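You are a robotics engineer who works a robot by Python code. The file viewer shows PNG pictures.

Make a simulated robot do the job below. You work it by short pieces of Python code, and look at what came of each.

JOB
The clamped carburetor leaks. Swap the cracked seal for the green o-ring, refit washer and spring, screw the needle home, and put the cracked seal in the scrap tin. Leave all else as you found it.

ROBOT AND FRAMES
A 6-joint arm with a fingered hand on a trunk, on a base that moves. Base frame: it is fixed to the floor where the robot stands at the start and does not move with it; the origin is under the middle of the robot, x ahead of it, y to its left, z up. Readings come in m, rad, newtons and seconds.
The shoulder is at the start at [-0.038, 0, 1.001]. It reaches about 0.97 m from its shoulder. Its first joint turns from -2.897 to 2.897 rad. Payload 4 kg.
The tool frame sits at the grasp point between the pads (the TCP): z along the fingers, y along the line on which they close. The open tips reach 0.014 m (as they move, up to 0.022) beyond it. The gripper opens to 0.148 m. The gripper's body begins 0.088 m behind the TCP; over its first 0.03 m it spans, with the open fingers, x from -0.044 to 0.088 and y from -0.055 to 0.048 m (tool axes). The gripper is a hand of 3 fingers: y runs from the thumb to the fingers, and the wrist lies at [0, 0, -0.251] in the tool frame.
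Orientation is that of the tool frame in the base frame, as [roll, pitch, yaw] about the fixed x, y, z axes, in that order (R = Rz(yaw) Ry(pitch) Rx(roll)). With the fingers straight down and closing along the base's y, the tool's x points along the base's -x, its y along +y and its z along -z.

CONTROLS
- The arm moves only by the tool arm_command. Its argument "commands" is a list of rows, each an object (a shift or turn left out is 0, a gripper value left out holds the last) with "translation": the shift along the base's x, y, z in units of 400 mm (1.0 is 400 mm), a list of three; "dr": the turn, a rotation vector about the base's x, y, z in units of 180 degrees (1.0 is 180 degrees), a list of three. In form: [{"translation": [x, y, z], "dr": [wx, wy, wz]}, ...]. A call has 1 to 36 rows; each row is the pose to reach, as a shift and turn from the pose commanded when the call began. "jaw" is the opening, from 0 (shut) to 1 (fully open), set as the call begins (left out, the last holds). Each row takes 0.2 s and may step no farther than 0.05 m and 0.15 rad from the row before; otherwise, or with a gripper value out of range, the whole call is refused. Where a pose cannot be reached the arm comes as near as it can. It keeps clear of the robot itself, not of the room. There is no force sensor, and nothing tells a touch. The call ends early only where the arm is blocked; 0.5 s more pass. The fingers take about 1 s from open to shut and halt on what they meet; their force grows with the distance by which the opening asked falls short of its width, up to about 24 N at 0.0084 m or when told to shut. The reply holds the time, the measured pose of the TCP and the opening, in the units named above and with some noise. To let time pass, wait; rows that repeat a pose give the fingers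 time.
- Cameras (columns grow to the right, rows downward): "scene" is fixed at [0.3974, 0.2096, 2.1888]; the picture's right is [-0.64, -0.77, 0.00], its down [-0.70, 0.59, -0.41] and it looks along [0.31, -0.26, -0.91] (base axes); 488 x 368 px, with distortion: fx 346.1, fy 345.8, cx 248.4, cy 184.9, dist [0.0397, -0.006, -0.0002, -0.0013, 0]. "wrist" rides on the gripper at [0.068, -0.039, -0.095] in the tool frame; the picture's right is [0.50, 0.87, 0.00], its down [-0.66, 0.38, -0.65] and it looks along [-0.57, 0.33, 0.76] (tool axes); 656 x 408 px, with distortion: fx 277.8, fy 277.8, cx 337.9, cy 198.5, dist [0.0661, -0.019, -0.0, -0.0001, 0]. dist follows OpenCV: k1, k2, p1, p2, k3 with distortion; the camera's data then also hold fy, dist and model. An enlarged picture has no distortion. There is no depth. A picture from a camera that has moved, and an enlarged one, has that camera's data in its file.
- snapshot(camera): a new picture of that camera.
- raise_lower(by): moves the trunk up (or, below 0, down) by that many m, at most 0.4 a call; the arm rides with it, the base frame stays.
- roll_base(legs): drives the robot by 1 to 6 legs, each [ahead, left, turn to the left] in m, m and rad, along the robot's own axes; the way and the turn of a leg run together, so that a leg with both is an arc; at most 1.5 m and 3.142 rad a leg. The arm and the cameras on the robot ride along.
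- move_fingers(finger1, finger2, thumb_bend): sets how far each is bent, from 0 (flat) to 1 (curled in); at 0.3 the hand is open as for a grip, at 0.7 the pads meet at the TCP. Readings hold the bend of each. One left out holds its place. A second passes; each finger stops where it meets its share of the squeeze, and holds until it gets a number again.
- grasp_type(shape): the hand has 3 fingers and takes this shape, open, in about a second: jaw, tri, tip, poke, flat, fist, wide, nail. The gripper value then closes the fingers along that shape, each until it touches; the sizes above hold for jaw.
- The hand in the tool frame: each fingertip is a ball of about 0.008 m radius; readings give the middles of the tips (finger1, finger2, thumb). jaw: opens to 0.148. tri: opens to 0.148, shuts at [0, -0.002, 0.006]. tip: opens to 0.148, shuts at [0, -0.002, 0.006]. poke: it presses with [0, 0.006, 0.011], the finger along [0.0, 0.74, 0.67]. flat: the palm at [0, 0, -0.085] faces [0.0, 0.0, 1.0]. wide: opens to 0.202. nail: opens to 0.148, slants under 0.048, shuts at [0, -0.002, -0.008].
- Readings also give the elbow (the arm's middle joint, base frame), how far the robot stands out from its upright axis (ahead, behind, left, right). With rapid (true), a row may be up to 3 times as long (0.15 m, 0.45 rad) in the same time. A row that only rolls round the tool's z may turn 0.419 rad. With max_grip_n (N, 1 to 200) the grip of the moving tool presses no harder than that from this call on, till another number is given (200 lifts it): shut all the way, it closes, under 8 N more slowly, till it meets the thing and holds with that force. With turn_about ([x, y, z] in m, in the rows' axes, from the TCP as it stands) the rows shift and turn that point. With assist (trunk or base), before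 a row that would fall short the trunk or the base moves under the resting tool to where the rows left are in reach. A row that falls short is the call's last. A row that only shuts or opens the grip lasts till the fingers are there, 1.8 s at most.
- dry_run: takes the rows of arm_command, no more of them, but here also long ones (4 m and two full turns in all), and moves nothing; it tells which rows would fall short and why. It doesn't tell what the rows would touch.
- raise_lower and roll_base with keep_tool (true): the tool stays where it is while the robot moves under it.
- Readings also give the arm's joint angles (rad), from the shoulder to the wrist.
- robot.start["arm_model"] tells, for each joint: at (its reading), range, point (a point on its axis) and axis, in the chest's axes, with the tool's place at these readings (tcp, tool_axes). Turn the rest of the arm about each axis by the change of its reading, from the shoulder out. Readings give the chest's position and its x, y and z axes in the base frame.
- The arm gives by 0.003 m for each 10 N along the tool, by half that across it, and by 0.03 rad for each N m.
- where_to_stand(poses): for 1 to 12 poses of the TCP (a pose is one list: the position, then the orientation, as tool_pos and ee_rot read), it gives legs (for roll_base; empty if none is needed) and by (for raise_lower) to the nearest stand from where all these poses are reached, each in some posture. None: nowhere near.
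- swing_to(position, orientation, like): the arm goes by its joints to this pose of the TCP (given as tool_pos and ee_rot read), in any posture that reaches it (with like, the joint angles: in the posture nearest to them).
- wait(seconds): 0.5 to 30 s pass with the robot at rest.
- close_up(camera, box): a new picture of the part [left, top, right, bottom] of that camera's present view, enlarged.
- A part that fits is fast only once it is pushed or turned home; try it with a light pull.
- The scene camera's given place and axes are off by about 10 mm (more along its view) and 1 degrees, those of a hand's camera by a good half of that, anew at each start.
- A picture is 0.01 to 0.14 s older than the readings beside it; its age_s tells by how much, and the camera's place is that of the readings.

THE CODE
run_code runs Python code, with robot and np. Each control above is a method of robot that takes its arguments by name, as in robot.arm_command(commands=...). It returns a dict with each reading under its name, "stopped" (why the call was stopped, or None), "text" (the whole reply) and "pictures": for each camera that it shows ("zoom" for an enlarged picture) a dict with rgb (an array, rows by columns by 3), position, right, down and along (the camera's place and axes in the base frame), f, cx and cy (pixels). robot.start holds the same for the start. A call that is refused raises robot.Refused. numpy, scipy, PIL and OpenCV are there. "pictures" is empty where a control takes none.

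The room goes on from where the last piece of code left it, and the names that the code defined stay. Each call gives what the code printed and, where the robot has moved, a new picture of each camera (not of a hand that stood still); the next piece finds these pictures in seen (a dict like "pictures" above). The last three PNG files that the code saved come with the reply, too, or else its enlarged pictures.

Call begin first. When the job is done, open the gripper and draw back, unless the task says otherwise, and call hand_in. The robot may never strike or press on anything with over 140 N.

Request:
begin()

```text
The code runs in /workdir/runs/start0.
t: 0.0
tool_pos: [0.3456, 0.0051, 1.0364]
ee_rot: [3.141, 0.001, -3.141]
grip_width: 0.1479
shape: jaw
bend: [0.3, 0.3, 0.3]
fingertips: [[0.0708, 0.0407, 0.0058], [-0.0704, 0.041, 0.0062], [-0.0001, -0.082, 0.0058]]
joint angles: [-0.014, -0.175, 0.0, 1.909, -0.003, 1.21, -1.555]
elbow: [0.0074, 0.0011, 1.3725]
trunk travel left (down, up): [-0.15, 0.167]
robot x, y, heading: [0.0047, 0.0034, 0.003]
stands out: [0.428, 0.316, 0.362, 0.26]
chest position: [-0.0665, 0.0011, 1.0063]
chest axes: [[0.9806, 0.0, -0.196], [0.0, 1.0, 0.0], [0.196, 0.0, 0.9806]]
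at 0 s; pictures: scene, wrist
```

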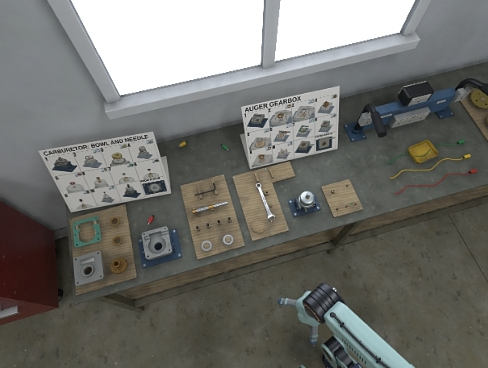

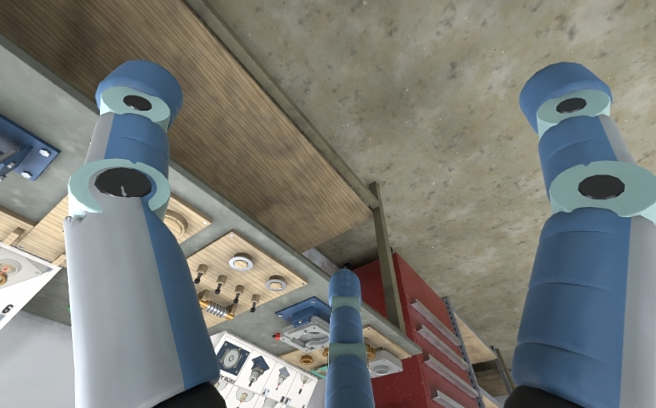

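```python
import numpy as np
from PIL import Image
print({k:v for k,v in robot.start.items() if k not in ('pictures','text')})
for k,p in robot.start['pictures'].items():
    print(k,{a:b for a,b in p.items() if a!='rgb'})
def zoom(cam,box,name):
    r=robot.close_up(camera=cam,box=box)
    p=r['pictures']['zoom']
    Image.fromarray(p['rgb']).save(name+'.png')
    return p
z1=zoom('scene',[30,125,180,215],'z1')
z2=zoom('scene',[60,195,200,300],'z2')
z3=zoom('scene',[340,70,488,210],'z3')
print(z1['rgb'].shape)
```

```text
{'stopped': None, 't': 0.0, 'tool_pos': [0.3456, 0.0051, 1.0364], 'ee_rot': [3.141, 0.001, -3.141], 'grip_width': 0.1479, 'shape': 'jaw', 'bend': [0.3, 0.3, 0.3], 'fingertips': [[0.0708, 0.0407, 0.0058], [-0.0704, 0.041, 0.0062], [-0.0001, -0.082, 0.0058]], 'joint angles': [-0.014, -0.175, 0.0, 1.909, -0.003, 1.21, -1.555], 'elbow': [0.0074, 0.0011, 1.3725], 'trunk travel left (down, up)': [-0.15, 0.167], 'robot x, y, heading': [0.0047, 0.0034, 0.003], 'stands out': [0.428, 0.316, 0.362, 0.26], 'chest position': [-0.0665, 0.0011, 1.0063], 'chest axes': [[0.9806, 0.0, -0.196], [0.0, 1.0, 0.0], [0.196, 0.0, 0.9806]], 'arm_model': {'at': [-0.01414, -0.17436, 0.0, 1.90939, -0.00297, 1.20916, -1.55596], 'range': [[-2.86234, 2.86234], [-1.46608, 2.05949], [0.0, 0.0], [0.03491, 2.56563], [-2.86234, 2.86234], [-2.00713, 2.00713], [-3.00197, 3.00197]], 'point': [[0.03, 0.0, -0.1675], [0.03, 0.0, 0.0], [0.0105, -0.0003, 0.1106], [0.0025, -0.0004, 0.3753], [0.1178, 0.0012, 0.3947], [0.3496, 0.0045, 0.3563], [0.3633, 0.0045, 0.2877]], 'axis': [[0.0, 0.0, -1.0], [-0.0142, 0.9999, 0.0], [0.0, 0.0, 0.0], [-0.0142, 0.9999, 0.0], [0.9864, 0.014, -0.1635], [-0.0147, 0.9999, -0.003], [0.1961, -0.0001, -0.9806]], 'slides': [False, False, False, False, False, False, False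], 'tcp': [0.3988, 0.0045, 0.1105], 'tool_axes': [[-0.9806, 0.0, -0.1961], [0.0, 1.0, -0.0001], [0.1961, -0.0001, -0.9806]]}}
scene {'position': array([0.3974, 0.2096, 2.1888]), 'right': array([-0.6437, -0.7653,  0.    ]), 'down': array([-0.6984,  0.5874, -0.4089]), 'along': array([ 0.3129, -0.2632, -0.9126]), 'f': 346.1, 'cx': 248.4, 'cy': 184.9, 'fy': 345.8, 'dist': array([ 0.0397, -0.006 , -0.0002, -0.0013,  0.    ]), 'model': 'radial', 'age_s': 0.079}
wrist {'position': array([ 0.2776, -0.0351,  1.1306]), 'right': array([-0.5006,  0.8656, -0.0012]), 'down': array([0.6543, 0.3794, 0.6541]), 'along': array([ 0.5666,  0.3268, -0.7564]), 'f': 277.8, 'cx': 337.9, 'cy': 198.5, 'fy': 277.8, 'dist': array([ 0.0661, -0.019 , -0.    , -0.0001,  0.    ]), 'model': 'radial', 'age_s': 0.09}
(372, 488, 3)
at 0 s; pictures: z1.png, z2.png, z3.png
```

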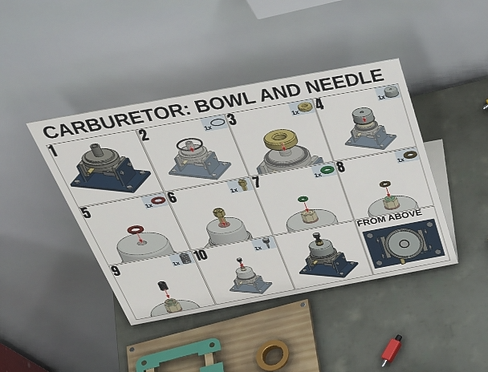

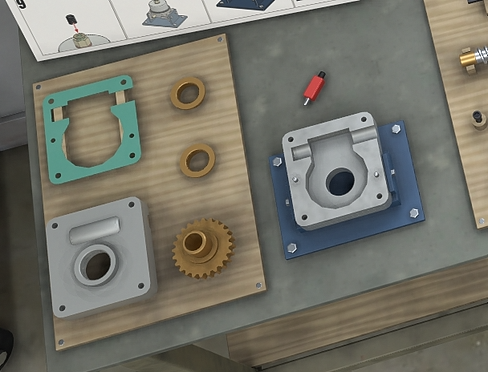

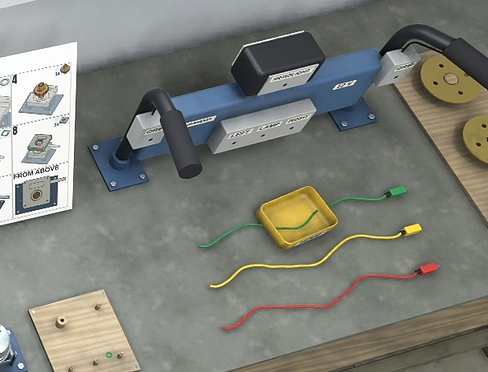

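```python
z1=zoom('scene',[280,170,370,235],'z1')
z2=zoom('scene',[170,155,300,265],'z2')
z3=zoom('scene',[235,80,345,175],'z3')
```

```text
at 0 s; pictures: z1.png, z2.png, z3.png
```

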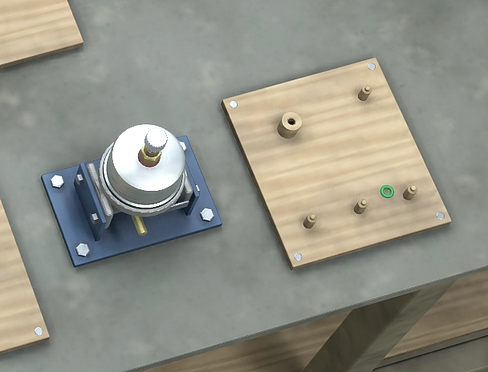

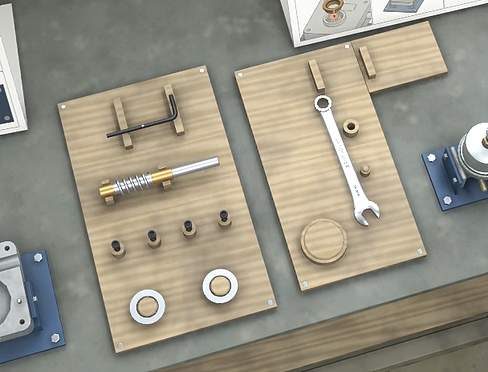

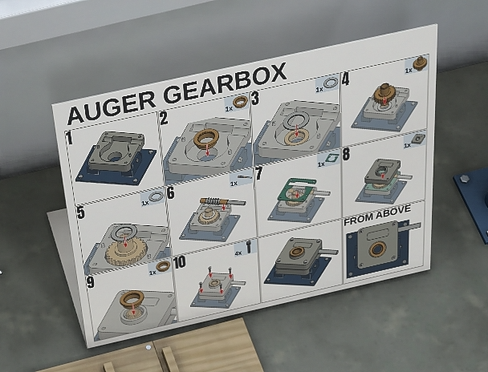

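```python
z1=zoom('scene',[85,150,170,210],'z1')
z2=zoom('scene',[45,165,115,215],'z2')
z3=zoom('scene',[285,180,335,222],'z3')
```

```text
at 0 s; pictures: z1.png, z2.png, z3.png
```

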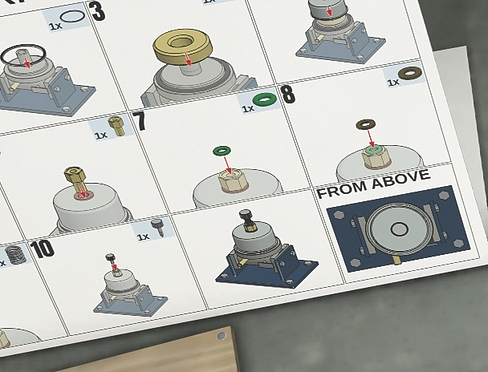

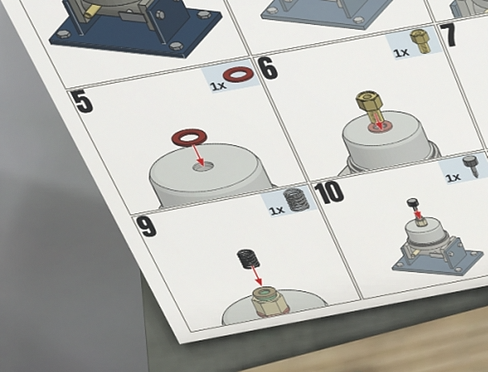

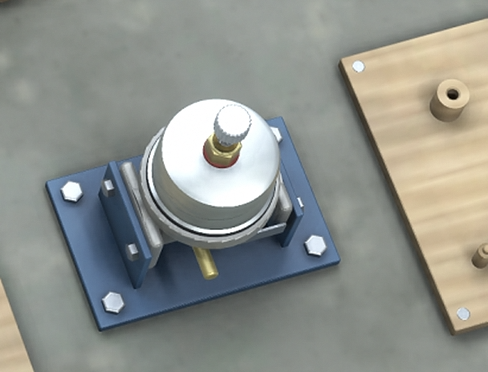

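```python
import cv2
from scipy.spatial.transform import Rotation as Rot
np.set_printoptions(precision=4,suppress=True)
def ray(p,u,v):
    fy=p.get('fy',p['f'])
    d=p.get('dist',None)
    if d is not None and np.any(np.asarray(d)!=0):
        K=np.array([[p['f'],0,p['cx']],[0,fy,p['cy']],[0,0,1.]])
        x,y=cv2.undistortPoints(np.array([[[u,v]]],float),K,np.asarray(d,float))[0,0]
    else:
        x=(u-p['cx'])/p['f'];y=(v-p['cy'])/fy
    r=np.asarray(p['along'])+x*np.asarray(p['right'])+y*np.asarray(p['down'])
    return np.asarray(p['position'],float),r/np.linalg.norm(r)
def onz(p,u,v,z):
    o,r=ray(p,u,v);return o+r*(z-o[2])/r[2]
def tri(obs):
    A=np.zeros((3,3));b=np.zeros(3);rs=[]
    for p,u,v in obs:
        o,r=ray(p,u,v);M=np.eye(3)-np.outer(r,r);A+=M;b+=M@o;rs.append((o,M))
    X=np.linalg.solve(A,b)
    return X,[float(np.linalg.norm(M@(X-o))) for o,M in rs]
def proj(p,X):
    d=np.asarray(X)-p['position'];z=d@p['along'];x=d@p['right']/z;y=d@p['down']/z
    k=p.get('dist',None)
    if k is not None:
        r2=x*x+y*y;s=1+k[0]*r2+k[1]*r2*r2+k[4]*r2**3
        x,y=x*s+2*k[2]*x*y+k[3]*(r2+2*x*x),y*s+k[2]*(r2+2*y*y)+2*k[3]*x*y
    return np.array([p['cx']+p['f']*x,p['cy']+p.get('fy',p['f'])*y])
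S=robot.start['pictures']['scene'];W=robot.start['pictures']['wrist']
print({a:b for a,b in z3.items() if a!='rgb'})
for a,b in [((206,246),(277,285)),((227,240),(241,262)),((78,304),(421,355))]:
    print(tri([(S,*a),(W,*b)]))
for z in (0.75,0.8,0.85,0.9):
    print(z,[onz(S,*q,z)[:2] for q in [(70,305),(488,190),(305,205),(351,203),(423,152)]])
```

```text
{'position': array([0.3974, 0.2096, 2.1888]), 'right': array([-0.6437, -0.7653,  0.    ]), 'down': array([-0.6984,  0.5874, -0.4089]), 'along': array([ 0.3129, -0.2632, -0.9126]), 'f': 3065.7, 'cx': -301.2, 'cy': 43.3, 'age_s': 0.079}
(array([0.7733, 0.1136, 0.8157]), [0.004081220893581511, 0.004081220893581536])
(array([0.7394, 0.0307, 0.8118]), [0.006590189848584562, 0.006590189848584575])
(array([0.9103, 0.6106, 0.8073]), [0.004377959473588423, 0.004377959473588273])
0.75 [array([0.9448, 0.6552]), array([ 0.1835, -1.0072]), array([ 0.6542, -0.3346]), array([ 0.53  , -0.4973]), array([ 0.4905, -0.9453])]
0.8 [array([0.9258, 0.6398]), array([ 0.1909, -0.9649]), array([ 0.6453, -0.3157]), array([ 0.5254, -0.4727]), array([ 0.4873, -0.9052])]
0.85 [array([0.9068, 0.6243]), array([ 0.1984, -0.9226]), array([ 0.6363, -0.2968]), array([ 0.5208, -0.4482]), array([ 0.4841, -0.8651])]
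0.9 [array([0.8877, 0.6088]), array([ 0.2058, -0.8803]), array([ 0.6274, -0.2779]), array([ 0.5162, -0.4236]), array([ 0.4808, -0.8249])]
at 0 s; pictures: none, as the robot has not moved
```

```python
import time,datetime
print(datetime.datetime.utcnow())
def show(r,keys=('t','tool_pos','ee_rot','grip_width','bend','fingertips','joint angles','stopped')):
    print({k:r.get(k) for k in keys})
r=robot.grasp_type(shape='nail');show(r)
ims=[]
for j in (0.3,0.2,0.1,0.05,0.0):
    r=robot.arm_command(commands=[{"translation":[0,0,0]}]*2,jaw=j);show(r,('grip_width','bend','fingertips'))
    ims.append(r['pictures']['wrist']['rgb'])
Image.fromarray(np.vstack([np.hstack(ims[:2]),np.hstack(ims[2:4])])).save('a.png')
print(r['text'])
H=-0.429
print(robot.where_to_stand(poses=[[0.645,-0.316,0.92,np.pi,0,np.pi+H],[0.525,-0.473,0.82,np.pi,0,np.pi+H],[0.645,-0.316,1.05,np.pi,0,np.pi+H]])['text'])
```

```text
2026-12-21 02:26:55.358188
{'t': 0.9, 'tool_pos': [0.3456, 0.0051, 1.0364], 'ee_rot': [3.141, 0.001, -3.141], 'grip_width': 0.1479, 'bend': [0.3, 0.3, 0.3], 'fingertips': [[0.0708, 0.0407, 0.0058], [-0.0704, 0.041, 0.0062], [-0.0001, -0.082, 0.0058]], 'joint angles': [-0.014, -0.175, 0.0, 1.909, -0.003, 1.21, -1.555], 'stopped': None}
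{'grip_width': 0.0456, 'bend': [0.63, 0.63, 0.51], 'fingertips': [[0.0255, 0.0144, -0.0078], [-0.0256, 0.0157, -0.0079], [-0.0002, -0.0314, -0.0085]]}
Traceback (most recent call last):
  File "code5", line 9, in <module>
    ims.append(r['pictures']['wrist']['rgb'])
               ~~~~~~~~~~~~~^^^^^^^^^
KeyError: 'wrist'
at 3 s; pictures: scene, wrist
```

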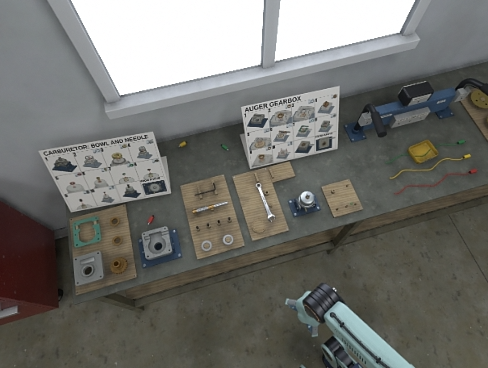

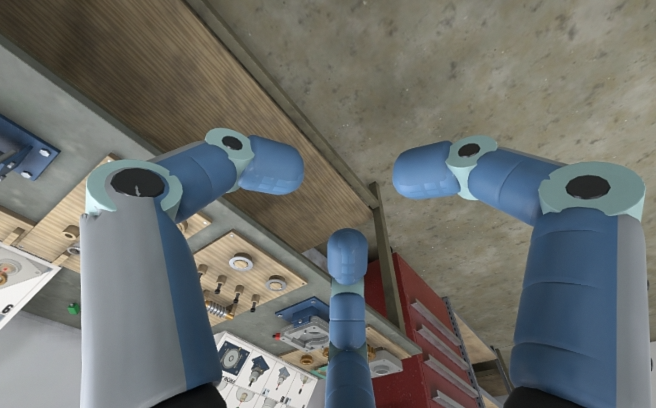

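```python
def snap(cam='wrist'):
    return robot.snapshot(camera=cam)['pictures'][cam]
ims=[]
for j in (0.2,0.12,0.06,0.0):
    r=robot.arm_command(commands=[{"translation":[0,0,0]}]*2,jaw=j);print(j,end=' ');show(r,('grip_width','bend','fingertips'))
    ims.append(snap()['rgb'])
Image.fromarray(np.vstack([np.hstack(ims[:2]),np.hstack(ims[2:4])])).save('a.png')
print(r['text'])
r=robot.grasp_type(shape='tip')
ims=[]
for j in (0.3,0.2,0.12,0.06,0.0):
    r=robot.arm_command(commands=[{"translation":[0,0,0]}]*2,jaw=j);print(j,end=' ');show(r,('grip_width','bend','fingertips'))
    ims.append(snap()['rgb'])
Image.fromarray(np.vstack([np.hstack(ims[1:3]),np.hstack(ims[3:5])])).save('b.png')
H=-0.429
print(robot.where_to_stand(poses=[[0.645,-0.316,0.92,np.pi,0,np.pi+H],[0.525,-0.473,0.82,np.pi,0,np.pi+H],[0.645,-0.316,1.05,np.pi,0,np.pi+H]])['text'])
```

```text
0.2 {'grip_width': 0.0283, 'bend': [0.69, 0.69, 0.55], 'fingertips': [[0.0178, 0.0116, -0.009], [-0.0189, 0.0107, -0.0086], [0.0001, -0.0225, -0.0082]]}
0.12 {'grip_width': 0.0168, 'bend': [0.71, 0.71, 0.58], 'fingertips': [[0.0141, 0.0094, -0.008], [-0.0136, 0.0092, -0.0082], [-0.0004, -0.0176, -0.0075]]}
0.06 {'grip_width': 0.0086, 'bend': [0.73, 0.73, 0.61], 'fingertips': [[0.0091, 0.0058, -0.0091], [-0.0089, 0.0063, -0.0094], [0.0001, -0.012, -0.0088]]}
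0.0 {'grip_width': 0.0, 'bend': [0.75, 0.75, 0.84], 'fingertips': [[0.0047, 0.004, -0.0096], [-0.0062, 0.0028, -0.009], [-0.0003, -0.0045, -0.0085]]}
t: 8.0
tool_pos: [0.3456, 0.0051, 1.0364]
ee_rot: [3.141, 0.001, -3.141]
grip_width: 0.0
shape: nail
bend: [0.75, 0.75, 0.84]
fingertips: [[0.0047, 0.004, -0.0096], [-0.0062, 0.0028, -0.009], [-0.0003, -0.0045, -0.0085]]
joint angles: [-0.014, -0.175, 0.0, 1.909, -0.003, 1.21, -1.555]
elbow: [0.0074, 0.0011, 1.3725]
joints allow a turn about the tool's z of: [4.538, -1.396]
trunk travel left (down, up): [-0.15, 0.167]
robot x, y, heading: [0.0047, 0.0034, 0.003]
stands out: [0.403, 0.316, 0.362, 0.26]
chest position: [-0.0665, 0.0011, 1.0063]
chest axes: [[0.9806, 0.0, -0.196], [0.0, 1.0, 0.0], [0.196, 0.0, 0.9806]]
0.3 {'grip_width': 0.0418, 'bend': [0.6, 0.6, 0.58], 'fingertips': [[0.0232, 0.0139, 0.0056], [-0.0237, 0.014, 0.0055], [-0.0008, -0.0303, 0.0063]]}
0.2 {'grip_width': 0.029, 'bend': [0.65, 0.65, 0.62], 'fingertips': [[0.0156, 0.0089, 0.0038], [-0.0164, 0.009, 0.0042], [0.0, -0.0214, 0.0048]]}
0.12 {'grip_width': 0.019, 'bend': [0.66, 0.66, 0.65], 'fingertips': [[0.0141, 0.0082, 0.0048], [-0.0138, 0.0076, 0.0049], [0.0005, -0.0166, 0.0048]]}
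0.06 {'grip_width': 0.0078, 'bend': [0.68, 0.68, 0.68], 'fingertips': [[0.0118, 0.0058, 0.006], [-0.0105, 0.0058, 0.0058], [0.0, -0.0113, 0.0057]]}
0.0 {'grip_width': 0.0, 'bend': [0.71, 0.71, 0.7], 'fingertips': [[0.0051, 0.0042, 0.0062], [-0.0045, 0.0033, 0.0054], [0.0004, -0.0045, 0.0058]]}
legs: [[0.225, -0.15, 0.0]]
by: 0.0
at 16 s; pictures: scene, wrist, a.png, b.png
```

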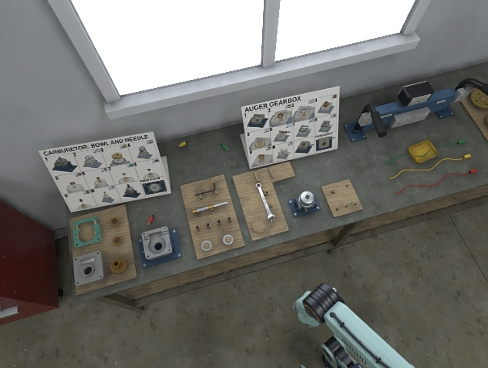

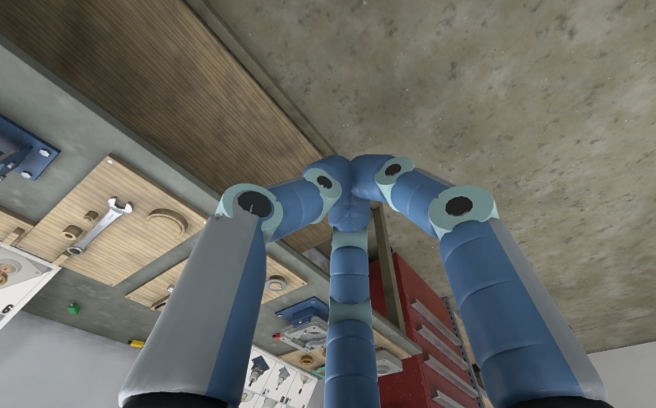

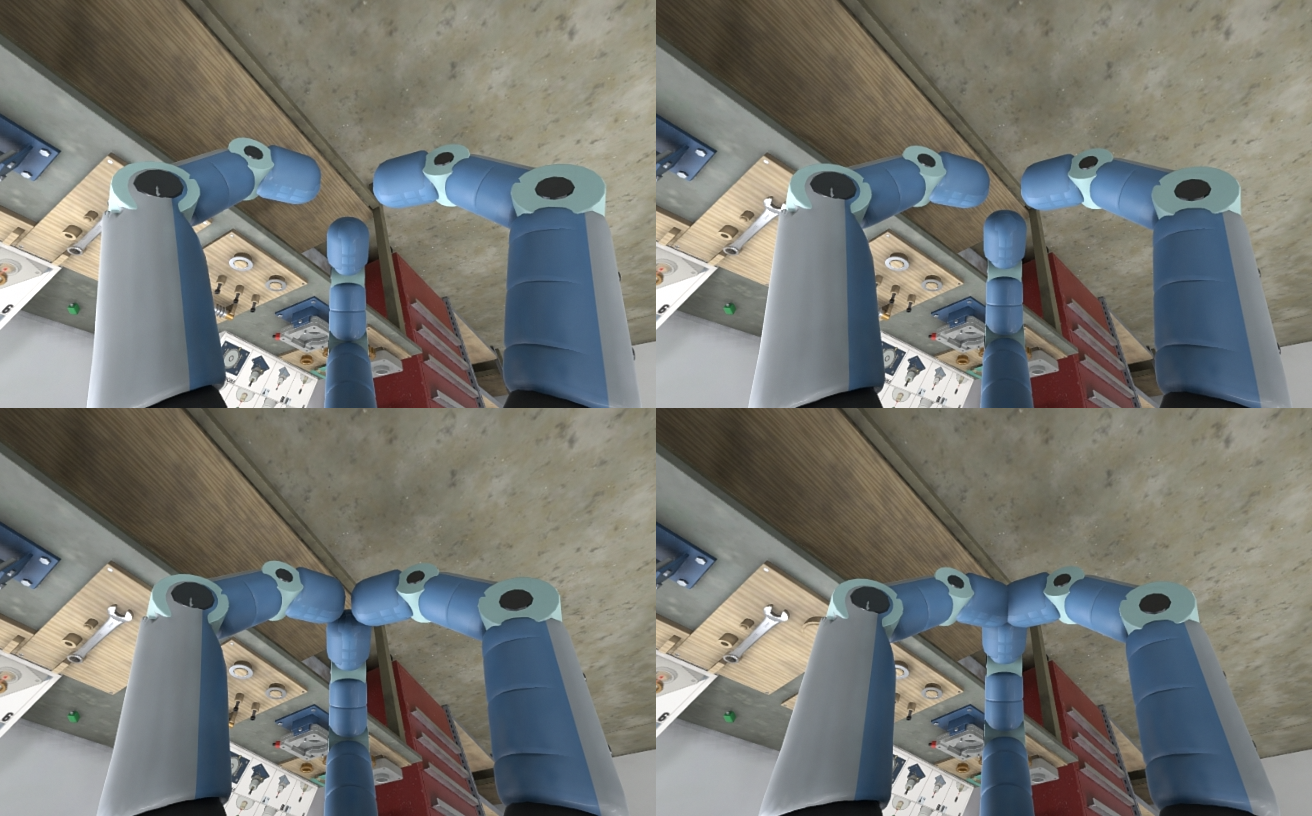

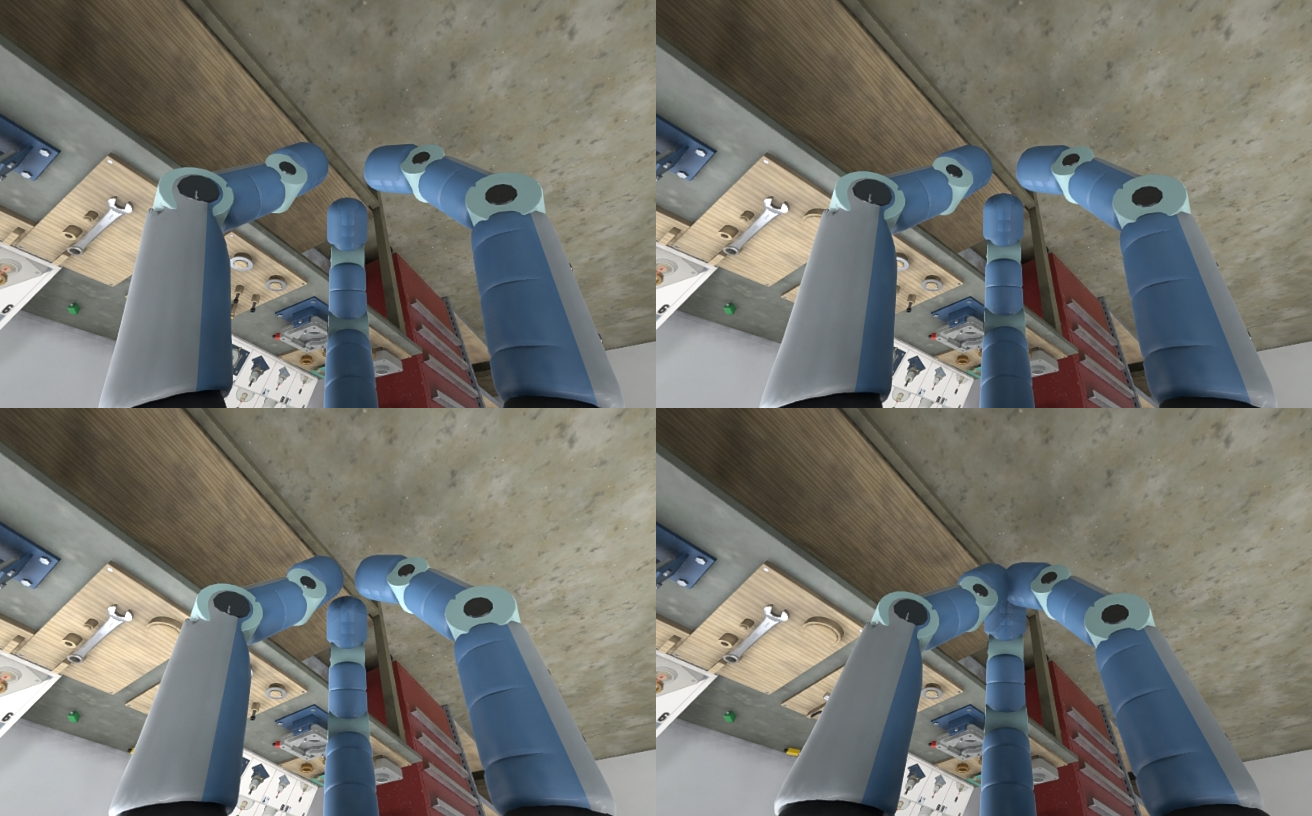

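```python
last=r
def Rof(rpy): return Rot.from_euler('xyz',rpy)
cmdP=np.array([0.3456,0.0051,1.0364]);cmdR=Rof([np.pi,0,np.pi])
def Rdown(yaw): return Rof([np.pi,0,np.pi+yaw])
def sync(r):
    global cmdP,cmdR,last
    last=r;cmdP=np.array(r['tool_pos']);cmdR=Rof(r['ee_rot'])
def go(P=None,R=None,jaw=None,step=0.03,astep=0.12,hold=0,grip=None,quiet=False):
    """straight move of the commanded pose"""
    global cmdP,cmdR,last
    P=cmdP.copy() if P is None else np.array(P,float);R=cmdR if R is None else R
    dP=P-cmdP;dr=(R*cmdR.inv()).as_rotvec()
    n=max(1,int(np.ceil(max(np.linalg.norm(dP)/step,np.linalg.norm(dr)/astep)-1e-9)))
    fr=[(i+1)/n for i in range(n)]+[1.0]*hold
    f0=0;P0=cmdP.copy();R0=cmdR
    while fr:
        part,fr=fr[:36],fr[36:]
        rows=[{"translation":[float(x) for x in dP*(f-f0)/0.4],"dr":[float(x) for x in dr*(f-f0)/np.pi]} for f in part]
        kw={}
        if jaw is not None: kw['jaw']=float(jaw)
        if grip is not None: kw['max_grip_n']=grip
        r=robot.arm_command(commands=rows,**kw);last=r;f0=part[-1]
        cmdP=P0+dP*f0;cmdR=Rot.from_rotvec(dr*f0)*R0
        if r['stopped']:
            print('STOPPED',r['stopped'],r['text']);sync(r);raise RuntimeError('stopped')
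    e=np.array(r['tool_pos'])-cmdP;er=(Rof(r['ee_rot'])*cmdR.inv()).as_rotvec()
    if not quiet: print('pos',np.array(r['tool_pos']),'err mm',np.round(e*1000,1),'rot err',np.round(er,3),'w',r['grip_width'])
    return r
r=go([0.25,0.0051,1.10],jaw=1.0);print(r['text'])
```

```text
pos [0.2486 0.0053 1.1005] err mm [-1.4  0.2  0.5] rot err [ 0.001 -0.002  0.001] w 0.1473
t: 16.8
tool_pos: [0.2486, 0.0053, 1.1005]
ee_rot: [3.141, 0.002, -3.141]
grip_width: 0.1473
shape: tip
bend: [0.3, 0.3, 0.3]
fingertips: [[0.0712, 0.0411, 0.0054], [-0.0708, 0.0416, 0.0055], [0.0005, -0.0831, 0.0058]]
joint angles: [-0.024, -0.463, 0.0, 2.005, -0.005, 1.398, -1.546]
elbow: [-0.1007, -0.0021, 1.3736]
joints allow a turn about the tool's z of: [4.538, -1.396]
trunk travel left (down, up): [-0.15, 0.167]
robot x, y, heading: [0.0047, 0.0034, 0.003]
stands out: [0.331, 0.316, 0.362, 0.26]
chest position: [-0.0664, 0.0011, 1.0063]
chest axes: [[0.9806, 0.0, -0.1962], [0.0, 1.0, 0.0], [0.1962, 0.0, 0.9806]]
at 17 s; pictures: scene, wrist
```

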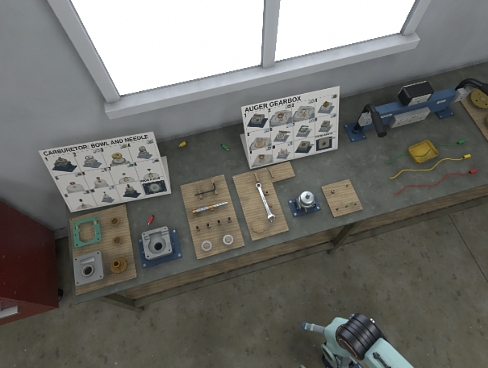

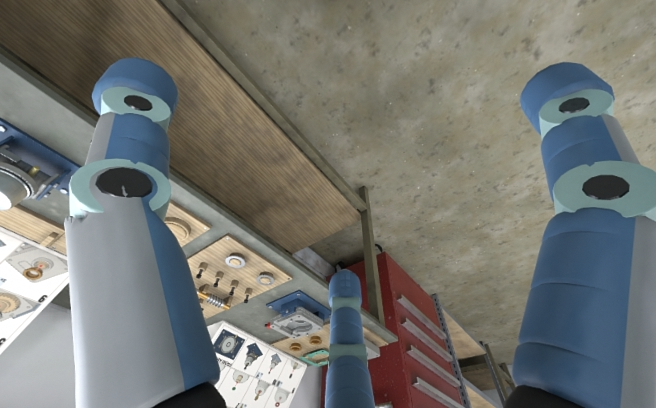

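```python
r=robot.roll_base(legs=[[0,0,-0.432],[0.19,-0.12,0]]);print(r['text']);sync(r)
```

```text
t: 20.1
tool_pos: [0.3513, -0.2913, 1.0999]
ee_rot: [-3.141, 0.0, 2.708]
grip_width: 0.1473
shape: tip
bend: [0.3, 0.3, 0.3]
fingertips: [[0.0712, 0.0411, 0.0054], [-0.0708, 0.0416, 0.0055], [0.0001, -0.082, 0.0058]]
joint angles: [-0.024, -0.459, 0.0, 2.004, -0.005, 1.4, -1.546]
elbow: [0.0315, -0.1532, 1.3708]
trunk travel left (down, up): [-0.15, 0.167]
robot x, y, heading: [0.1244, -0.1877, -0.435]
stands out: [0.332, 0.316, 0.362, 0.26]
chest position: [0.0623, -0.1625, 1.0065]
chest axes: [[0.8896, -0.4124, -0.1963], [0.4206, 0.9072, 0.0001], [0.1781, -0.0827, 0.9805]]
at 20 s; pictures: scene, wrist
```

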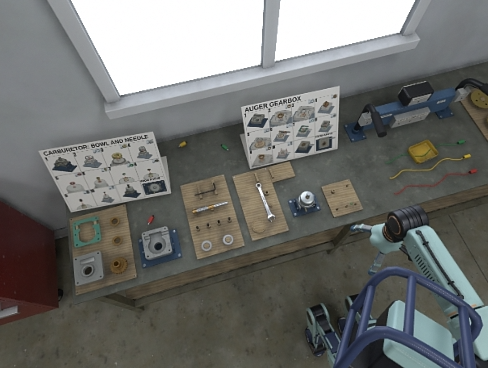

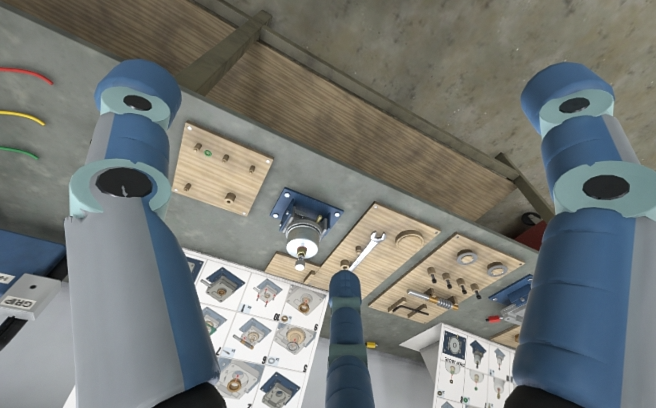

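```python
cmdR=Rdown(-0.434)
w1=zoom('wrist',[245,180,375,285],'z1')
w2=zoom('wrist',[160,115,290,220],'z2')
w3=zoom('scene',[395,125,455,175],'z3')
print(w1['rgb'].shape)
```

```text
(412, 656, 3)
at 20 s; pictures: z1.png, z2.png, z3.png
```

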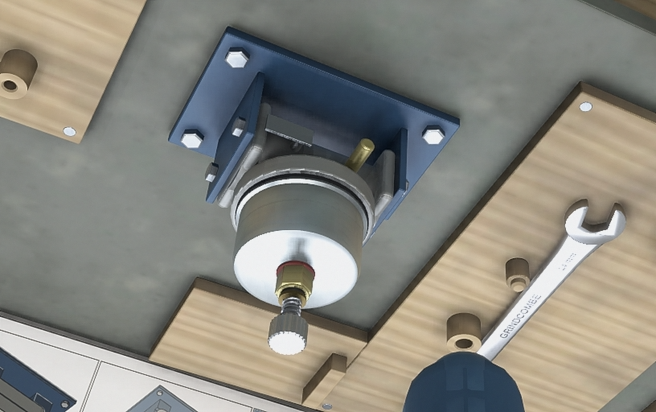

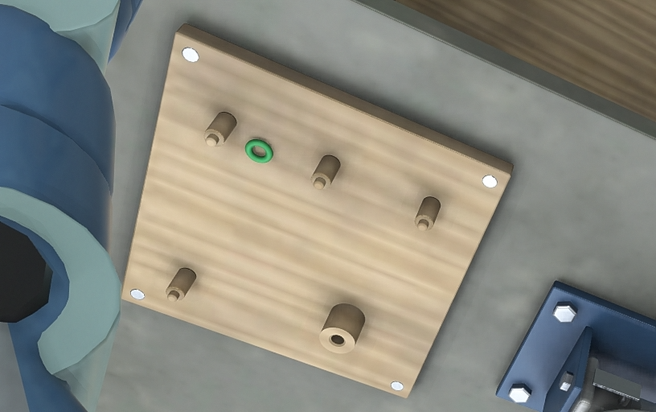

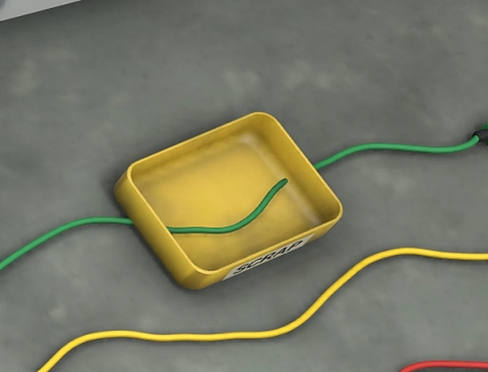

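```python
print(tri([(z3,233,120),(w1,288,342)]))
sb=zoom('scene',[315,172,370,222],'z1')
```

```text
(array([ 0.6499, -0.3191,  0.9267]), [0.006089013227141961, 0.006089013227142134])
at 20 s; pictures: z1.png
```

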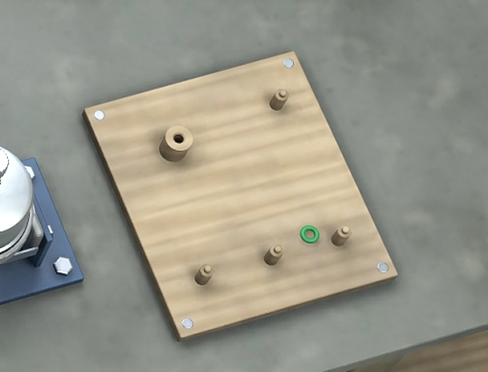

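```python
r=go([0.648,-0.319,1.10],Rdown(-0.434))
r=go([0.648,-0.319,1.0],hold=2);print(r['text'])
p=snap();u=proj(p,[0.65,-0.319,0.915]);print(u)
def zat(X,half=55,name='z1',cam='wrist',p=None):
    if p is None: p=snap(cam)
    u=proj(p,X)
    Hh,Ww=p['rgb'].shape[:2]
    hw=half;hh=half*Hh/Ww
    cx=min(max(u[0],hw),Ww-hw);cy=min(max(u[1],hh),Hh-hh)
    return zoom(cam,[int(round(cx-hw)),int(round(cy-hh)),int(round(cx+hw)),int(round(cy+hh))],name)
a1=zat([0.65,-0.319,0.915],70,p=p)
```

```text
pos [ 0.6481 -0.3163  1.0995] err mm [ 0.1  2.7 -0.5] rot err [-0.     0.001  0.   ] w 0.1473
pos [ 0.6476 -0.3179  1.0009] err mm [-0.4  1.1  0.9] rot err [-0.001  0.     0.   ] w 0.1473
t: 24.1
tool_pos: [0.6476, -0.3179, 1.0009]
ee_rot: [-3.141, 0.0, 2.708]
grip_width: 0.1473
shape: tip
bend: [0.3, 0.3, 0.3]
fingertips: [[0.0712, 0.0411, 0.0054], [-0.0708, 0.0416, 0.0055], [0.0001, -0.082, 0.0058]]
joint angles: [-0.204, 0.37, 0.0, 1.25, -0.04, 1.33, -1.361]
elbow: [0.3123, -0.2409, 1.2975]
joints allow a turn about the tool's z of: [4.363, -1.571]
trunk travel left (down, up): [-0.15, 0.167]
robot x, y, heading: [0.1247, -0.1881, -0.435]
stands out: [0.612, 0.316, 0.362, 0.26]
chest position: [0.0624, -0.1627, 1.0064]
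chest axes: [[0.8896, -0.4125, -0.1961], [0.4207, 0.9072, 0.0], [0.1779, -0.0825, 0.9806]]
[338.9904 113.4727]
at 24 s; pictures: scene, wrist, z1.png
```

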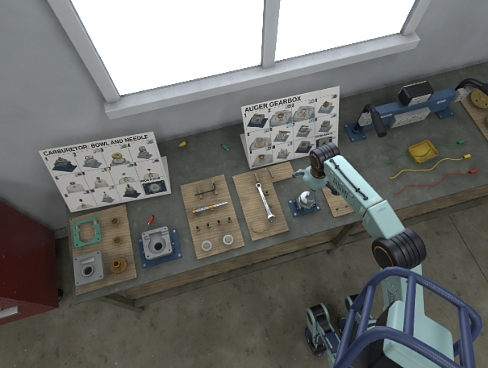

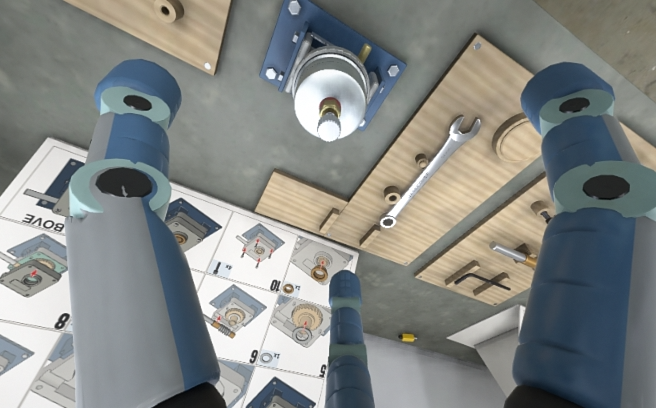

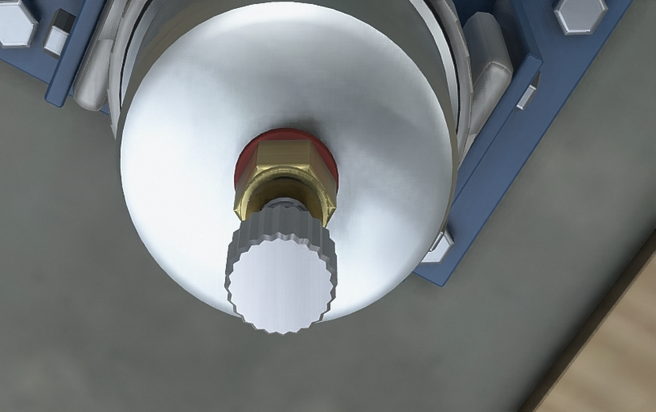

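```python
P1=p
F={}
F['hA']=tri([(w1,237,59),(P1,294,7)])
F['hB']=tri([(w1,433,136),(P1,394,71)])
F['hC']=tri([(w1,192,140),(P1,271,73)])
F['sW']=tri([(w1,585,106),(P1,478,46)])
F['sD']=tri([(w2,397,386),(P1,208,65)])
F['needle']=tri([(w1,288,342),(a1,278,286)])
F['hole']=tri([(w2,338,339),(P1,166,14)])
for k in F: print(k,F[k])
zb=F['sD'][0][2]
for k,q in dict(sA=(190,54),sB=(490,181),sC=(137,294),ring=(259,151)).items(): print(k,onz(w2,*q,zb))
t0=time.time();q=zoom('wrist',[0,0,220,136],'z1');print(time.time()-t0,q['rgb'].shape,q['f'],q['cx'],q['cy'])
for i in range(4):
    r=robot.wait(seconds=0.5);print(r['tool_pos'],r['ee_rot'],r['joint angles'],snap()['position'])
```

```text
hA (array([ 0.6094, -0.3611,  0.8039]), [9.49678490577209e-05, 9.496784905752562e-05])
hB (array([ 0.6515, -0.265 ,  0.8037]), [0.0006922074631401295, 0.0006922074631400592])
hC (array([ 0.6645, -0.3849,  0.8037]), [3.0356962794747193e-05, 3.0356962794845743e-05])
sW (array([ 0.6243, -0.1935,  0.8046]), [0.0007991789269957411, 0.00079917892699575])
sD (array([ 0.6634, -0.4445,  0.8044]), [0.0003038843903597815, 0.00030388439035978137])
needle (array([ 0.6593, -0.3252,  0.9235]), [0.00016303809935155368, 0.00016303809935173618])
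hole (array([ 0.6234, -0.4637,  0.8167]), [0.00040758069140625907, 0.0004075806914060542])
sA [ 0.4897 -0.5015  0.8044]
sB [ 0.5383 -0.3901  0.8044]
sC [ 0.6147 -0.556   0.8044]
ring [ 0.5319 -0.4841  0.8044]
0.7939972877502441 (412, 656, 3) 862.7 1001.8 595.4
[0.6476, -0.3179, 1.001] [-3.141, 0.0, 2.708] [-0.204, 0.37, 0.0, 1.25, -0.04, 1.33, -1.361] [ 0.57   -0.3268  1.0956]
[0.6476, -0.3179, 1.001] [-3.141, 0.0, 2.708] [-0.204, 0.37, 0.0, 1.25, -0.04, 1.33, -1.361] [ 0.57   -0.3268  1.0956]
[0.6476, -0.3179, 1.001] [-3.141, 0.0, 2.708] [-0.204, 0.37, 0.0, 1.25, -0.04, 1.33, -1.361] [ 0.57   -0.3268  1.0956]
[0.6476, -0.3179, 1.001] [-3.141, 0.0, 2.708] [-0.204, 0.37, 0.0, 1.25, -0.04, 1.33, -1.361] [ 0.57   -0.3268  1.0956]
at 26 s; pictures: scene, wrist, z1.png
```

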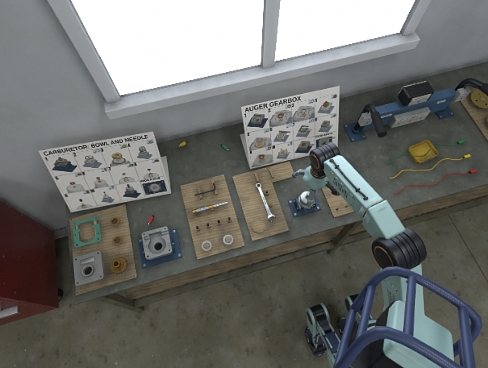

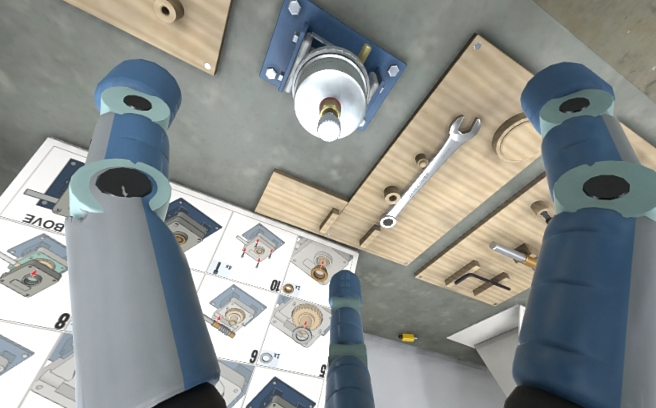

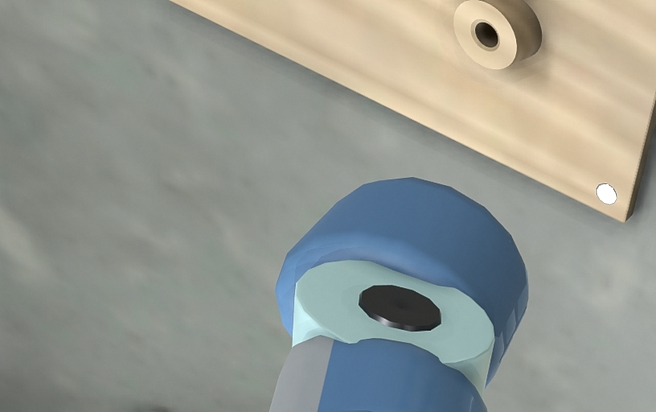

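```python
FP={k:v[0] for k,v in F.items()}
FP.update(sA=np.array([0.4897,-0.5015,0.8044]),sB=np.array([0.5383,-0.3901,0.8044]),sC=np.array([0.6147,-0.556,0.8044]),ring=np.array([0.5319,-0.4841,0.8044]))
FP['hD']=FP['hB']+FP['hC']-FP['hA']
def zq(X,half=55,p=None):
    if p is None: p=snap()
    u=proj(p,X);Hh,Ww=p['rgb'].shape[:2]
    hw=half;hh=half*Hh/Ww
    cx=min(max(u[0],hw),Ww-hw);cy=min(max(u[1],hh),Hh-hh)
    return robot.close_up(camera='wrist',box=[int(round(cx-hw)),int(round(cy-hh)),int(round(cx+hw)),int(round(cy+hh))])['pictures']['zoom']
views=[]
def collect(keys=None):
    p=snap();v=dict(p=p,r=last,cmdP=cmdP.copy(),cmdR=cmdR,z={})
    for k in (keys or FP):
        X=FP[k]
        if (X-p['position'])@p['along']<0.05: continue
        d=X-p['position']
        if d@p['along']/np.linalg.norm(d)<0.55: continue
        u=proj(p,X)
        if 15<u[0]<641 and 15<u[1]<393:
            v['z'][k]=zq(X,55,p)
    views.append(v);print(len(views)-1,list(v['z']))
collect()
for P,yaw in [([0.659,-0.325,0.99],0.6),([0.64,-0.36,0.99],-1.3),([0.659,-0.325,0.98],-2.1),([0.62,-0.39,0.98],-3.0),([0.659,-0.325,0.98],-3.9),([0.58,-0.44,0.98],-3.9),([0.58,-0.44,0.98],-2.2),([0.56,-0.45,0.98],-0.6),([0.55,-0.46,0.98],0.5)]:
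    cur=Rof([np.pi,0,np.pi])
    y0=globals().get('YAW',-0.434)
    if abs(yaw-y0)>2.5:
        go(None,Rdown((yaw+y0)/2),quiet=True)
    go(P,Rdown(yaw),hold=2);YAW=yaw;collect()
Image.fromarray(np.vstack([np.hstack([cv2.resize(v['p']['rgb'],(437,272)) for v in views[i:i+3]]) for i in (1,4,7)])).save('a.png')
```

```text
0 ['hB', 'hC', 'sW', 'sD', 'needle', 'hD']
pos [ 0.6587 -0.325   0.9897] err mm [-0.3  0.  -0.3] rot err [ 0.003  0.004 -0.004] w 0.1473
1 ['hB', 'sW', 'needle', 'hD']
pos [ 0.6386 -0.3591  0.9905] err mm [-1.4  0.9  0.5] rot err [-0.002 -0.002 -0.001] w 0.1473
2 ['hA', 'hC', 'sD', 'needle', 'hole', 'sA', 'sC', 'ring', 'hD']
pos [ 0.6585 -0.3232  0.9795] err mm [-0.5  1.8 -0.5] rot err [-0.    -0.001  0.   ] w 0.1473
3 ['hA', 'hC', 'sD', 'needle', 'hole', 'sA', 'sB', 'sC', 'ring', 'hD']
pos [ 0.6186 -0.3886  0.9806] err mm [-1.4  1.4  0.6] rot err [-0.001  0.002  0.   ] w 0.1473
4 ['hA', 'hC', 'sD', 'hole', 'sA', 'sB', 'sC', 'ring']
pos [ 0.6582 -0.3238  0.9811] err mm [-0.8  1.2  1.1] rot err [ 0.002  0.002 -0.005] w 0.1473
5 ['hA', 'hB', 'hC', 'sW', 'sD', 'needle', 'hole', 'sA', 'sB', 'sC', 'ring']
pos [ 0.5798 -0.4377  0.9788] err mm [-0.2  2.3 -1.2] rot err [ 0.004  0.003 -0.003] w 0.1473
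6 ['hA', 'hB', 'sW', 'needle', 'sA', 'sB', 'ring']
pos [ 0.5789 -0.4386  0.9803] err mm [-1.1  1.4  0.3] rot err [-0.002 -0.002  0.   ] w 0.1473
7 ['sD', 'hole', 'sA', 'sC', 'ring']
pos [ 0.5612 -0.4479  0.9802] err mm [1.2 2.1 0.2] rot err [0.002 0.001 0.   ] w 0.1473
8 ['hA', 'hB', 'hC', 'sW', 'sD', 'needle', 'hole', 'sB', 'sC', 'ring', 'hD']
pos [ 0.5498 -0.4587  0.9799] err mm [-0.2  1.3 -0.1] rot err [0.001 0.002 0.004] w 0.1473
9 ['hA', 'hB', 'hC', 'sW', 'sD', 'needle', 'hole', 'sB', 'ring', 'hD']
at 49 s; pictures: scene, wrist, a.png
```

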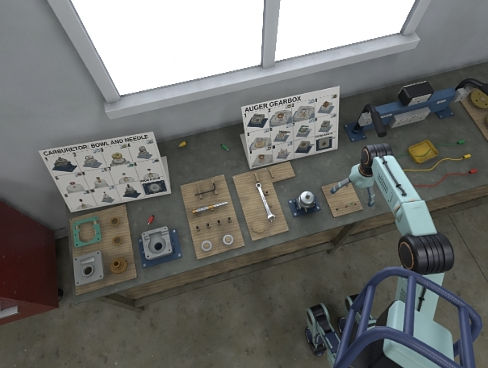

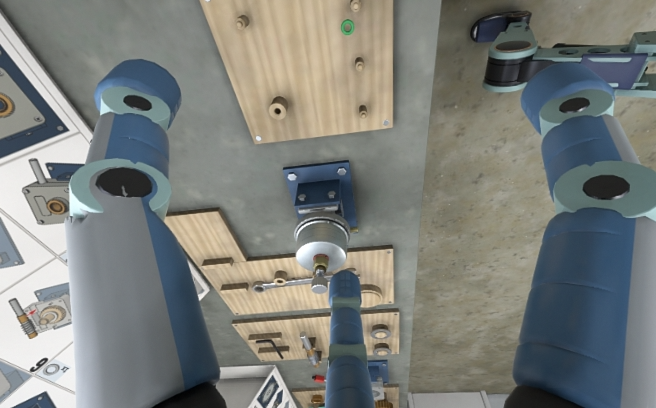

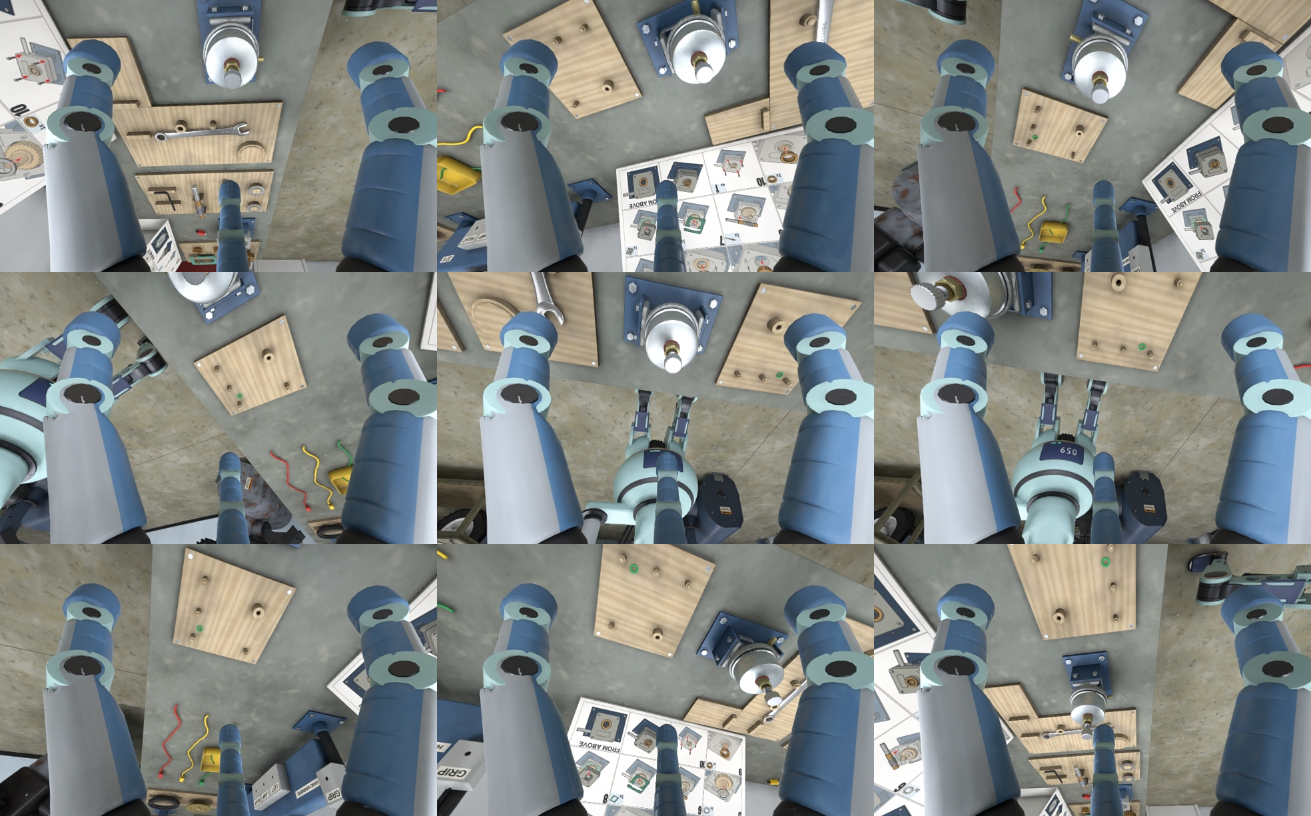

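```python
from scipy import ndimage as ni
def detect(z,k,X):
    im=z['rgb'].astype(float);u=proj(z,X)
    dist=np.linalg.norm(X-z['position']);s=z['f']/dist  # px per m
    R_,G_,B_=im[...,0],im[...,1],im[...,2]
    if k=='ring':
        m=(G_>R_*1.25)&(G_>B_*1.1);m=ni.binary_fill_holes(m);size=0.012
    elif k[0]=='s':
        m=(B_>R_*0.93)&(im.mean(2)>120);m=ni.binary_opening(m,iterations=2);size=0.007
    elif k[0]=='h' and k!='hole':
        m=(R_>B_*0.8)&(im.mean(2)>165);m=ni.binary_opening(m,iterations=3);size=0.01
    else: return None
    lab,n=ni.label(m);best=None
    for i in range(1,n+1):
        yy,xx=np.nonzero(lab==i);A=len(xx)
        A0=np.pi*(size*s/2)**2
        if not 0.3*A0<A<1.8*A0: continue
        c=np.array([xx.mean(),yy.mean()]);d=np.linalg.norm(c-u)/s
        if xx.min()==0 or yy.min()==0 or xx.max()==655 or yy.max()>=im.shape[0]-1: continue
        if d<0.022 and (best is None or d<best[0]): best=(d,c)
    return None if best is None else best[1]
obs=[];tiles=[]
for i,v in enumerate(views):
    for k,z in v['z'].items():
        if k in('needle','hole'): continue
        c=detect(z,k,FP[k])
        if c is None: continue
        obs.append((i,k,c))
        im=cv2.copyMakeBorder(z['rgb'].copy(),70,70,70,70,cv2.BORDER_CONSTANT)
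        x,y=int(round(c[0]))+70,int(round(c[1]))+70
        t=im[y-64:y+64,x-64:x+64].copy();cv2.drawMarker(t,(64,64),(255,0,0),cv2.MARKER_CROSS,10,1);cv2.putText(t,f'{i}{k}',(2,12),0,0.45,(255,0,0),1);tiles.append(t)
def sheet(tiles,n,name):
    tiles=list(tiles)
    while len(tiles)%n: tiles.append(np.zeros_like(tiles[0]))
    Image.fromarray(np.vstack([np.hstack(tiles[i:i+n]) for i in range(0,len(tiles),n)])).save(name+'.png')
sheet(tiles,10,'a')
sheet([v['z']['needle']['rgb'][:408] for v in views if 'needle' in v['z']][:6],2,'b')
print([i for i,v in enumerate(views) if 'needle' in v['z']])
```

```text
[0, 1, 2, 3, 5, 6, 8, 9]
at 49 s; pictures: a.png, b.png
```

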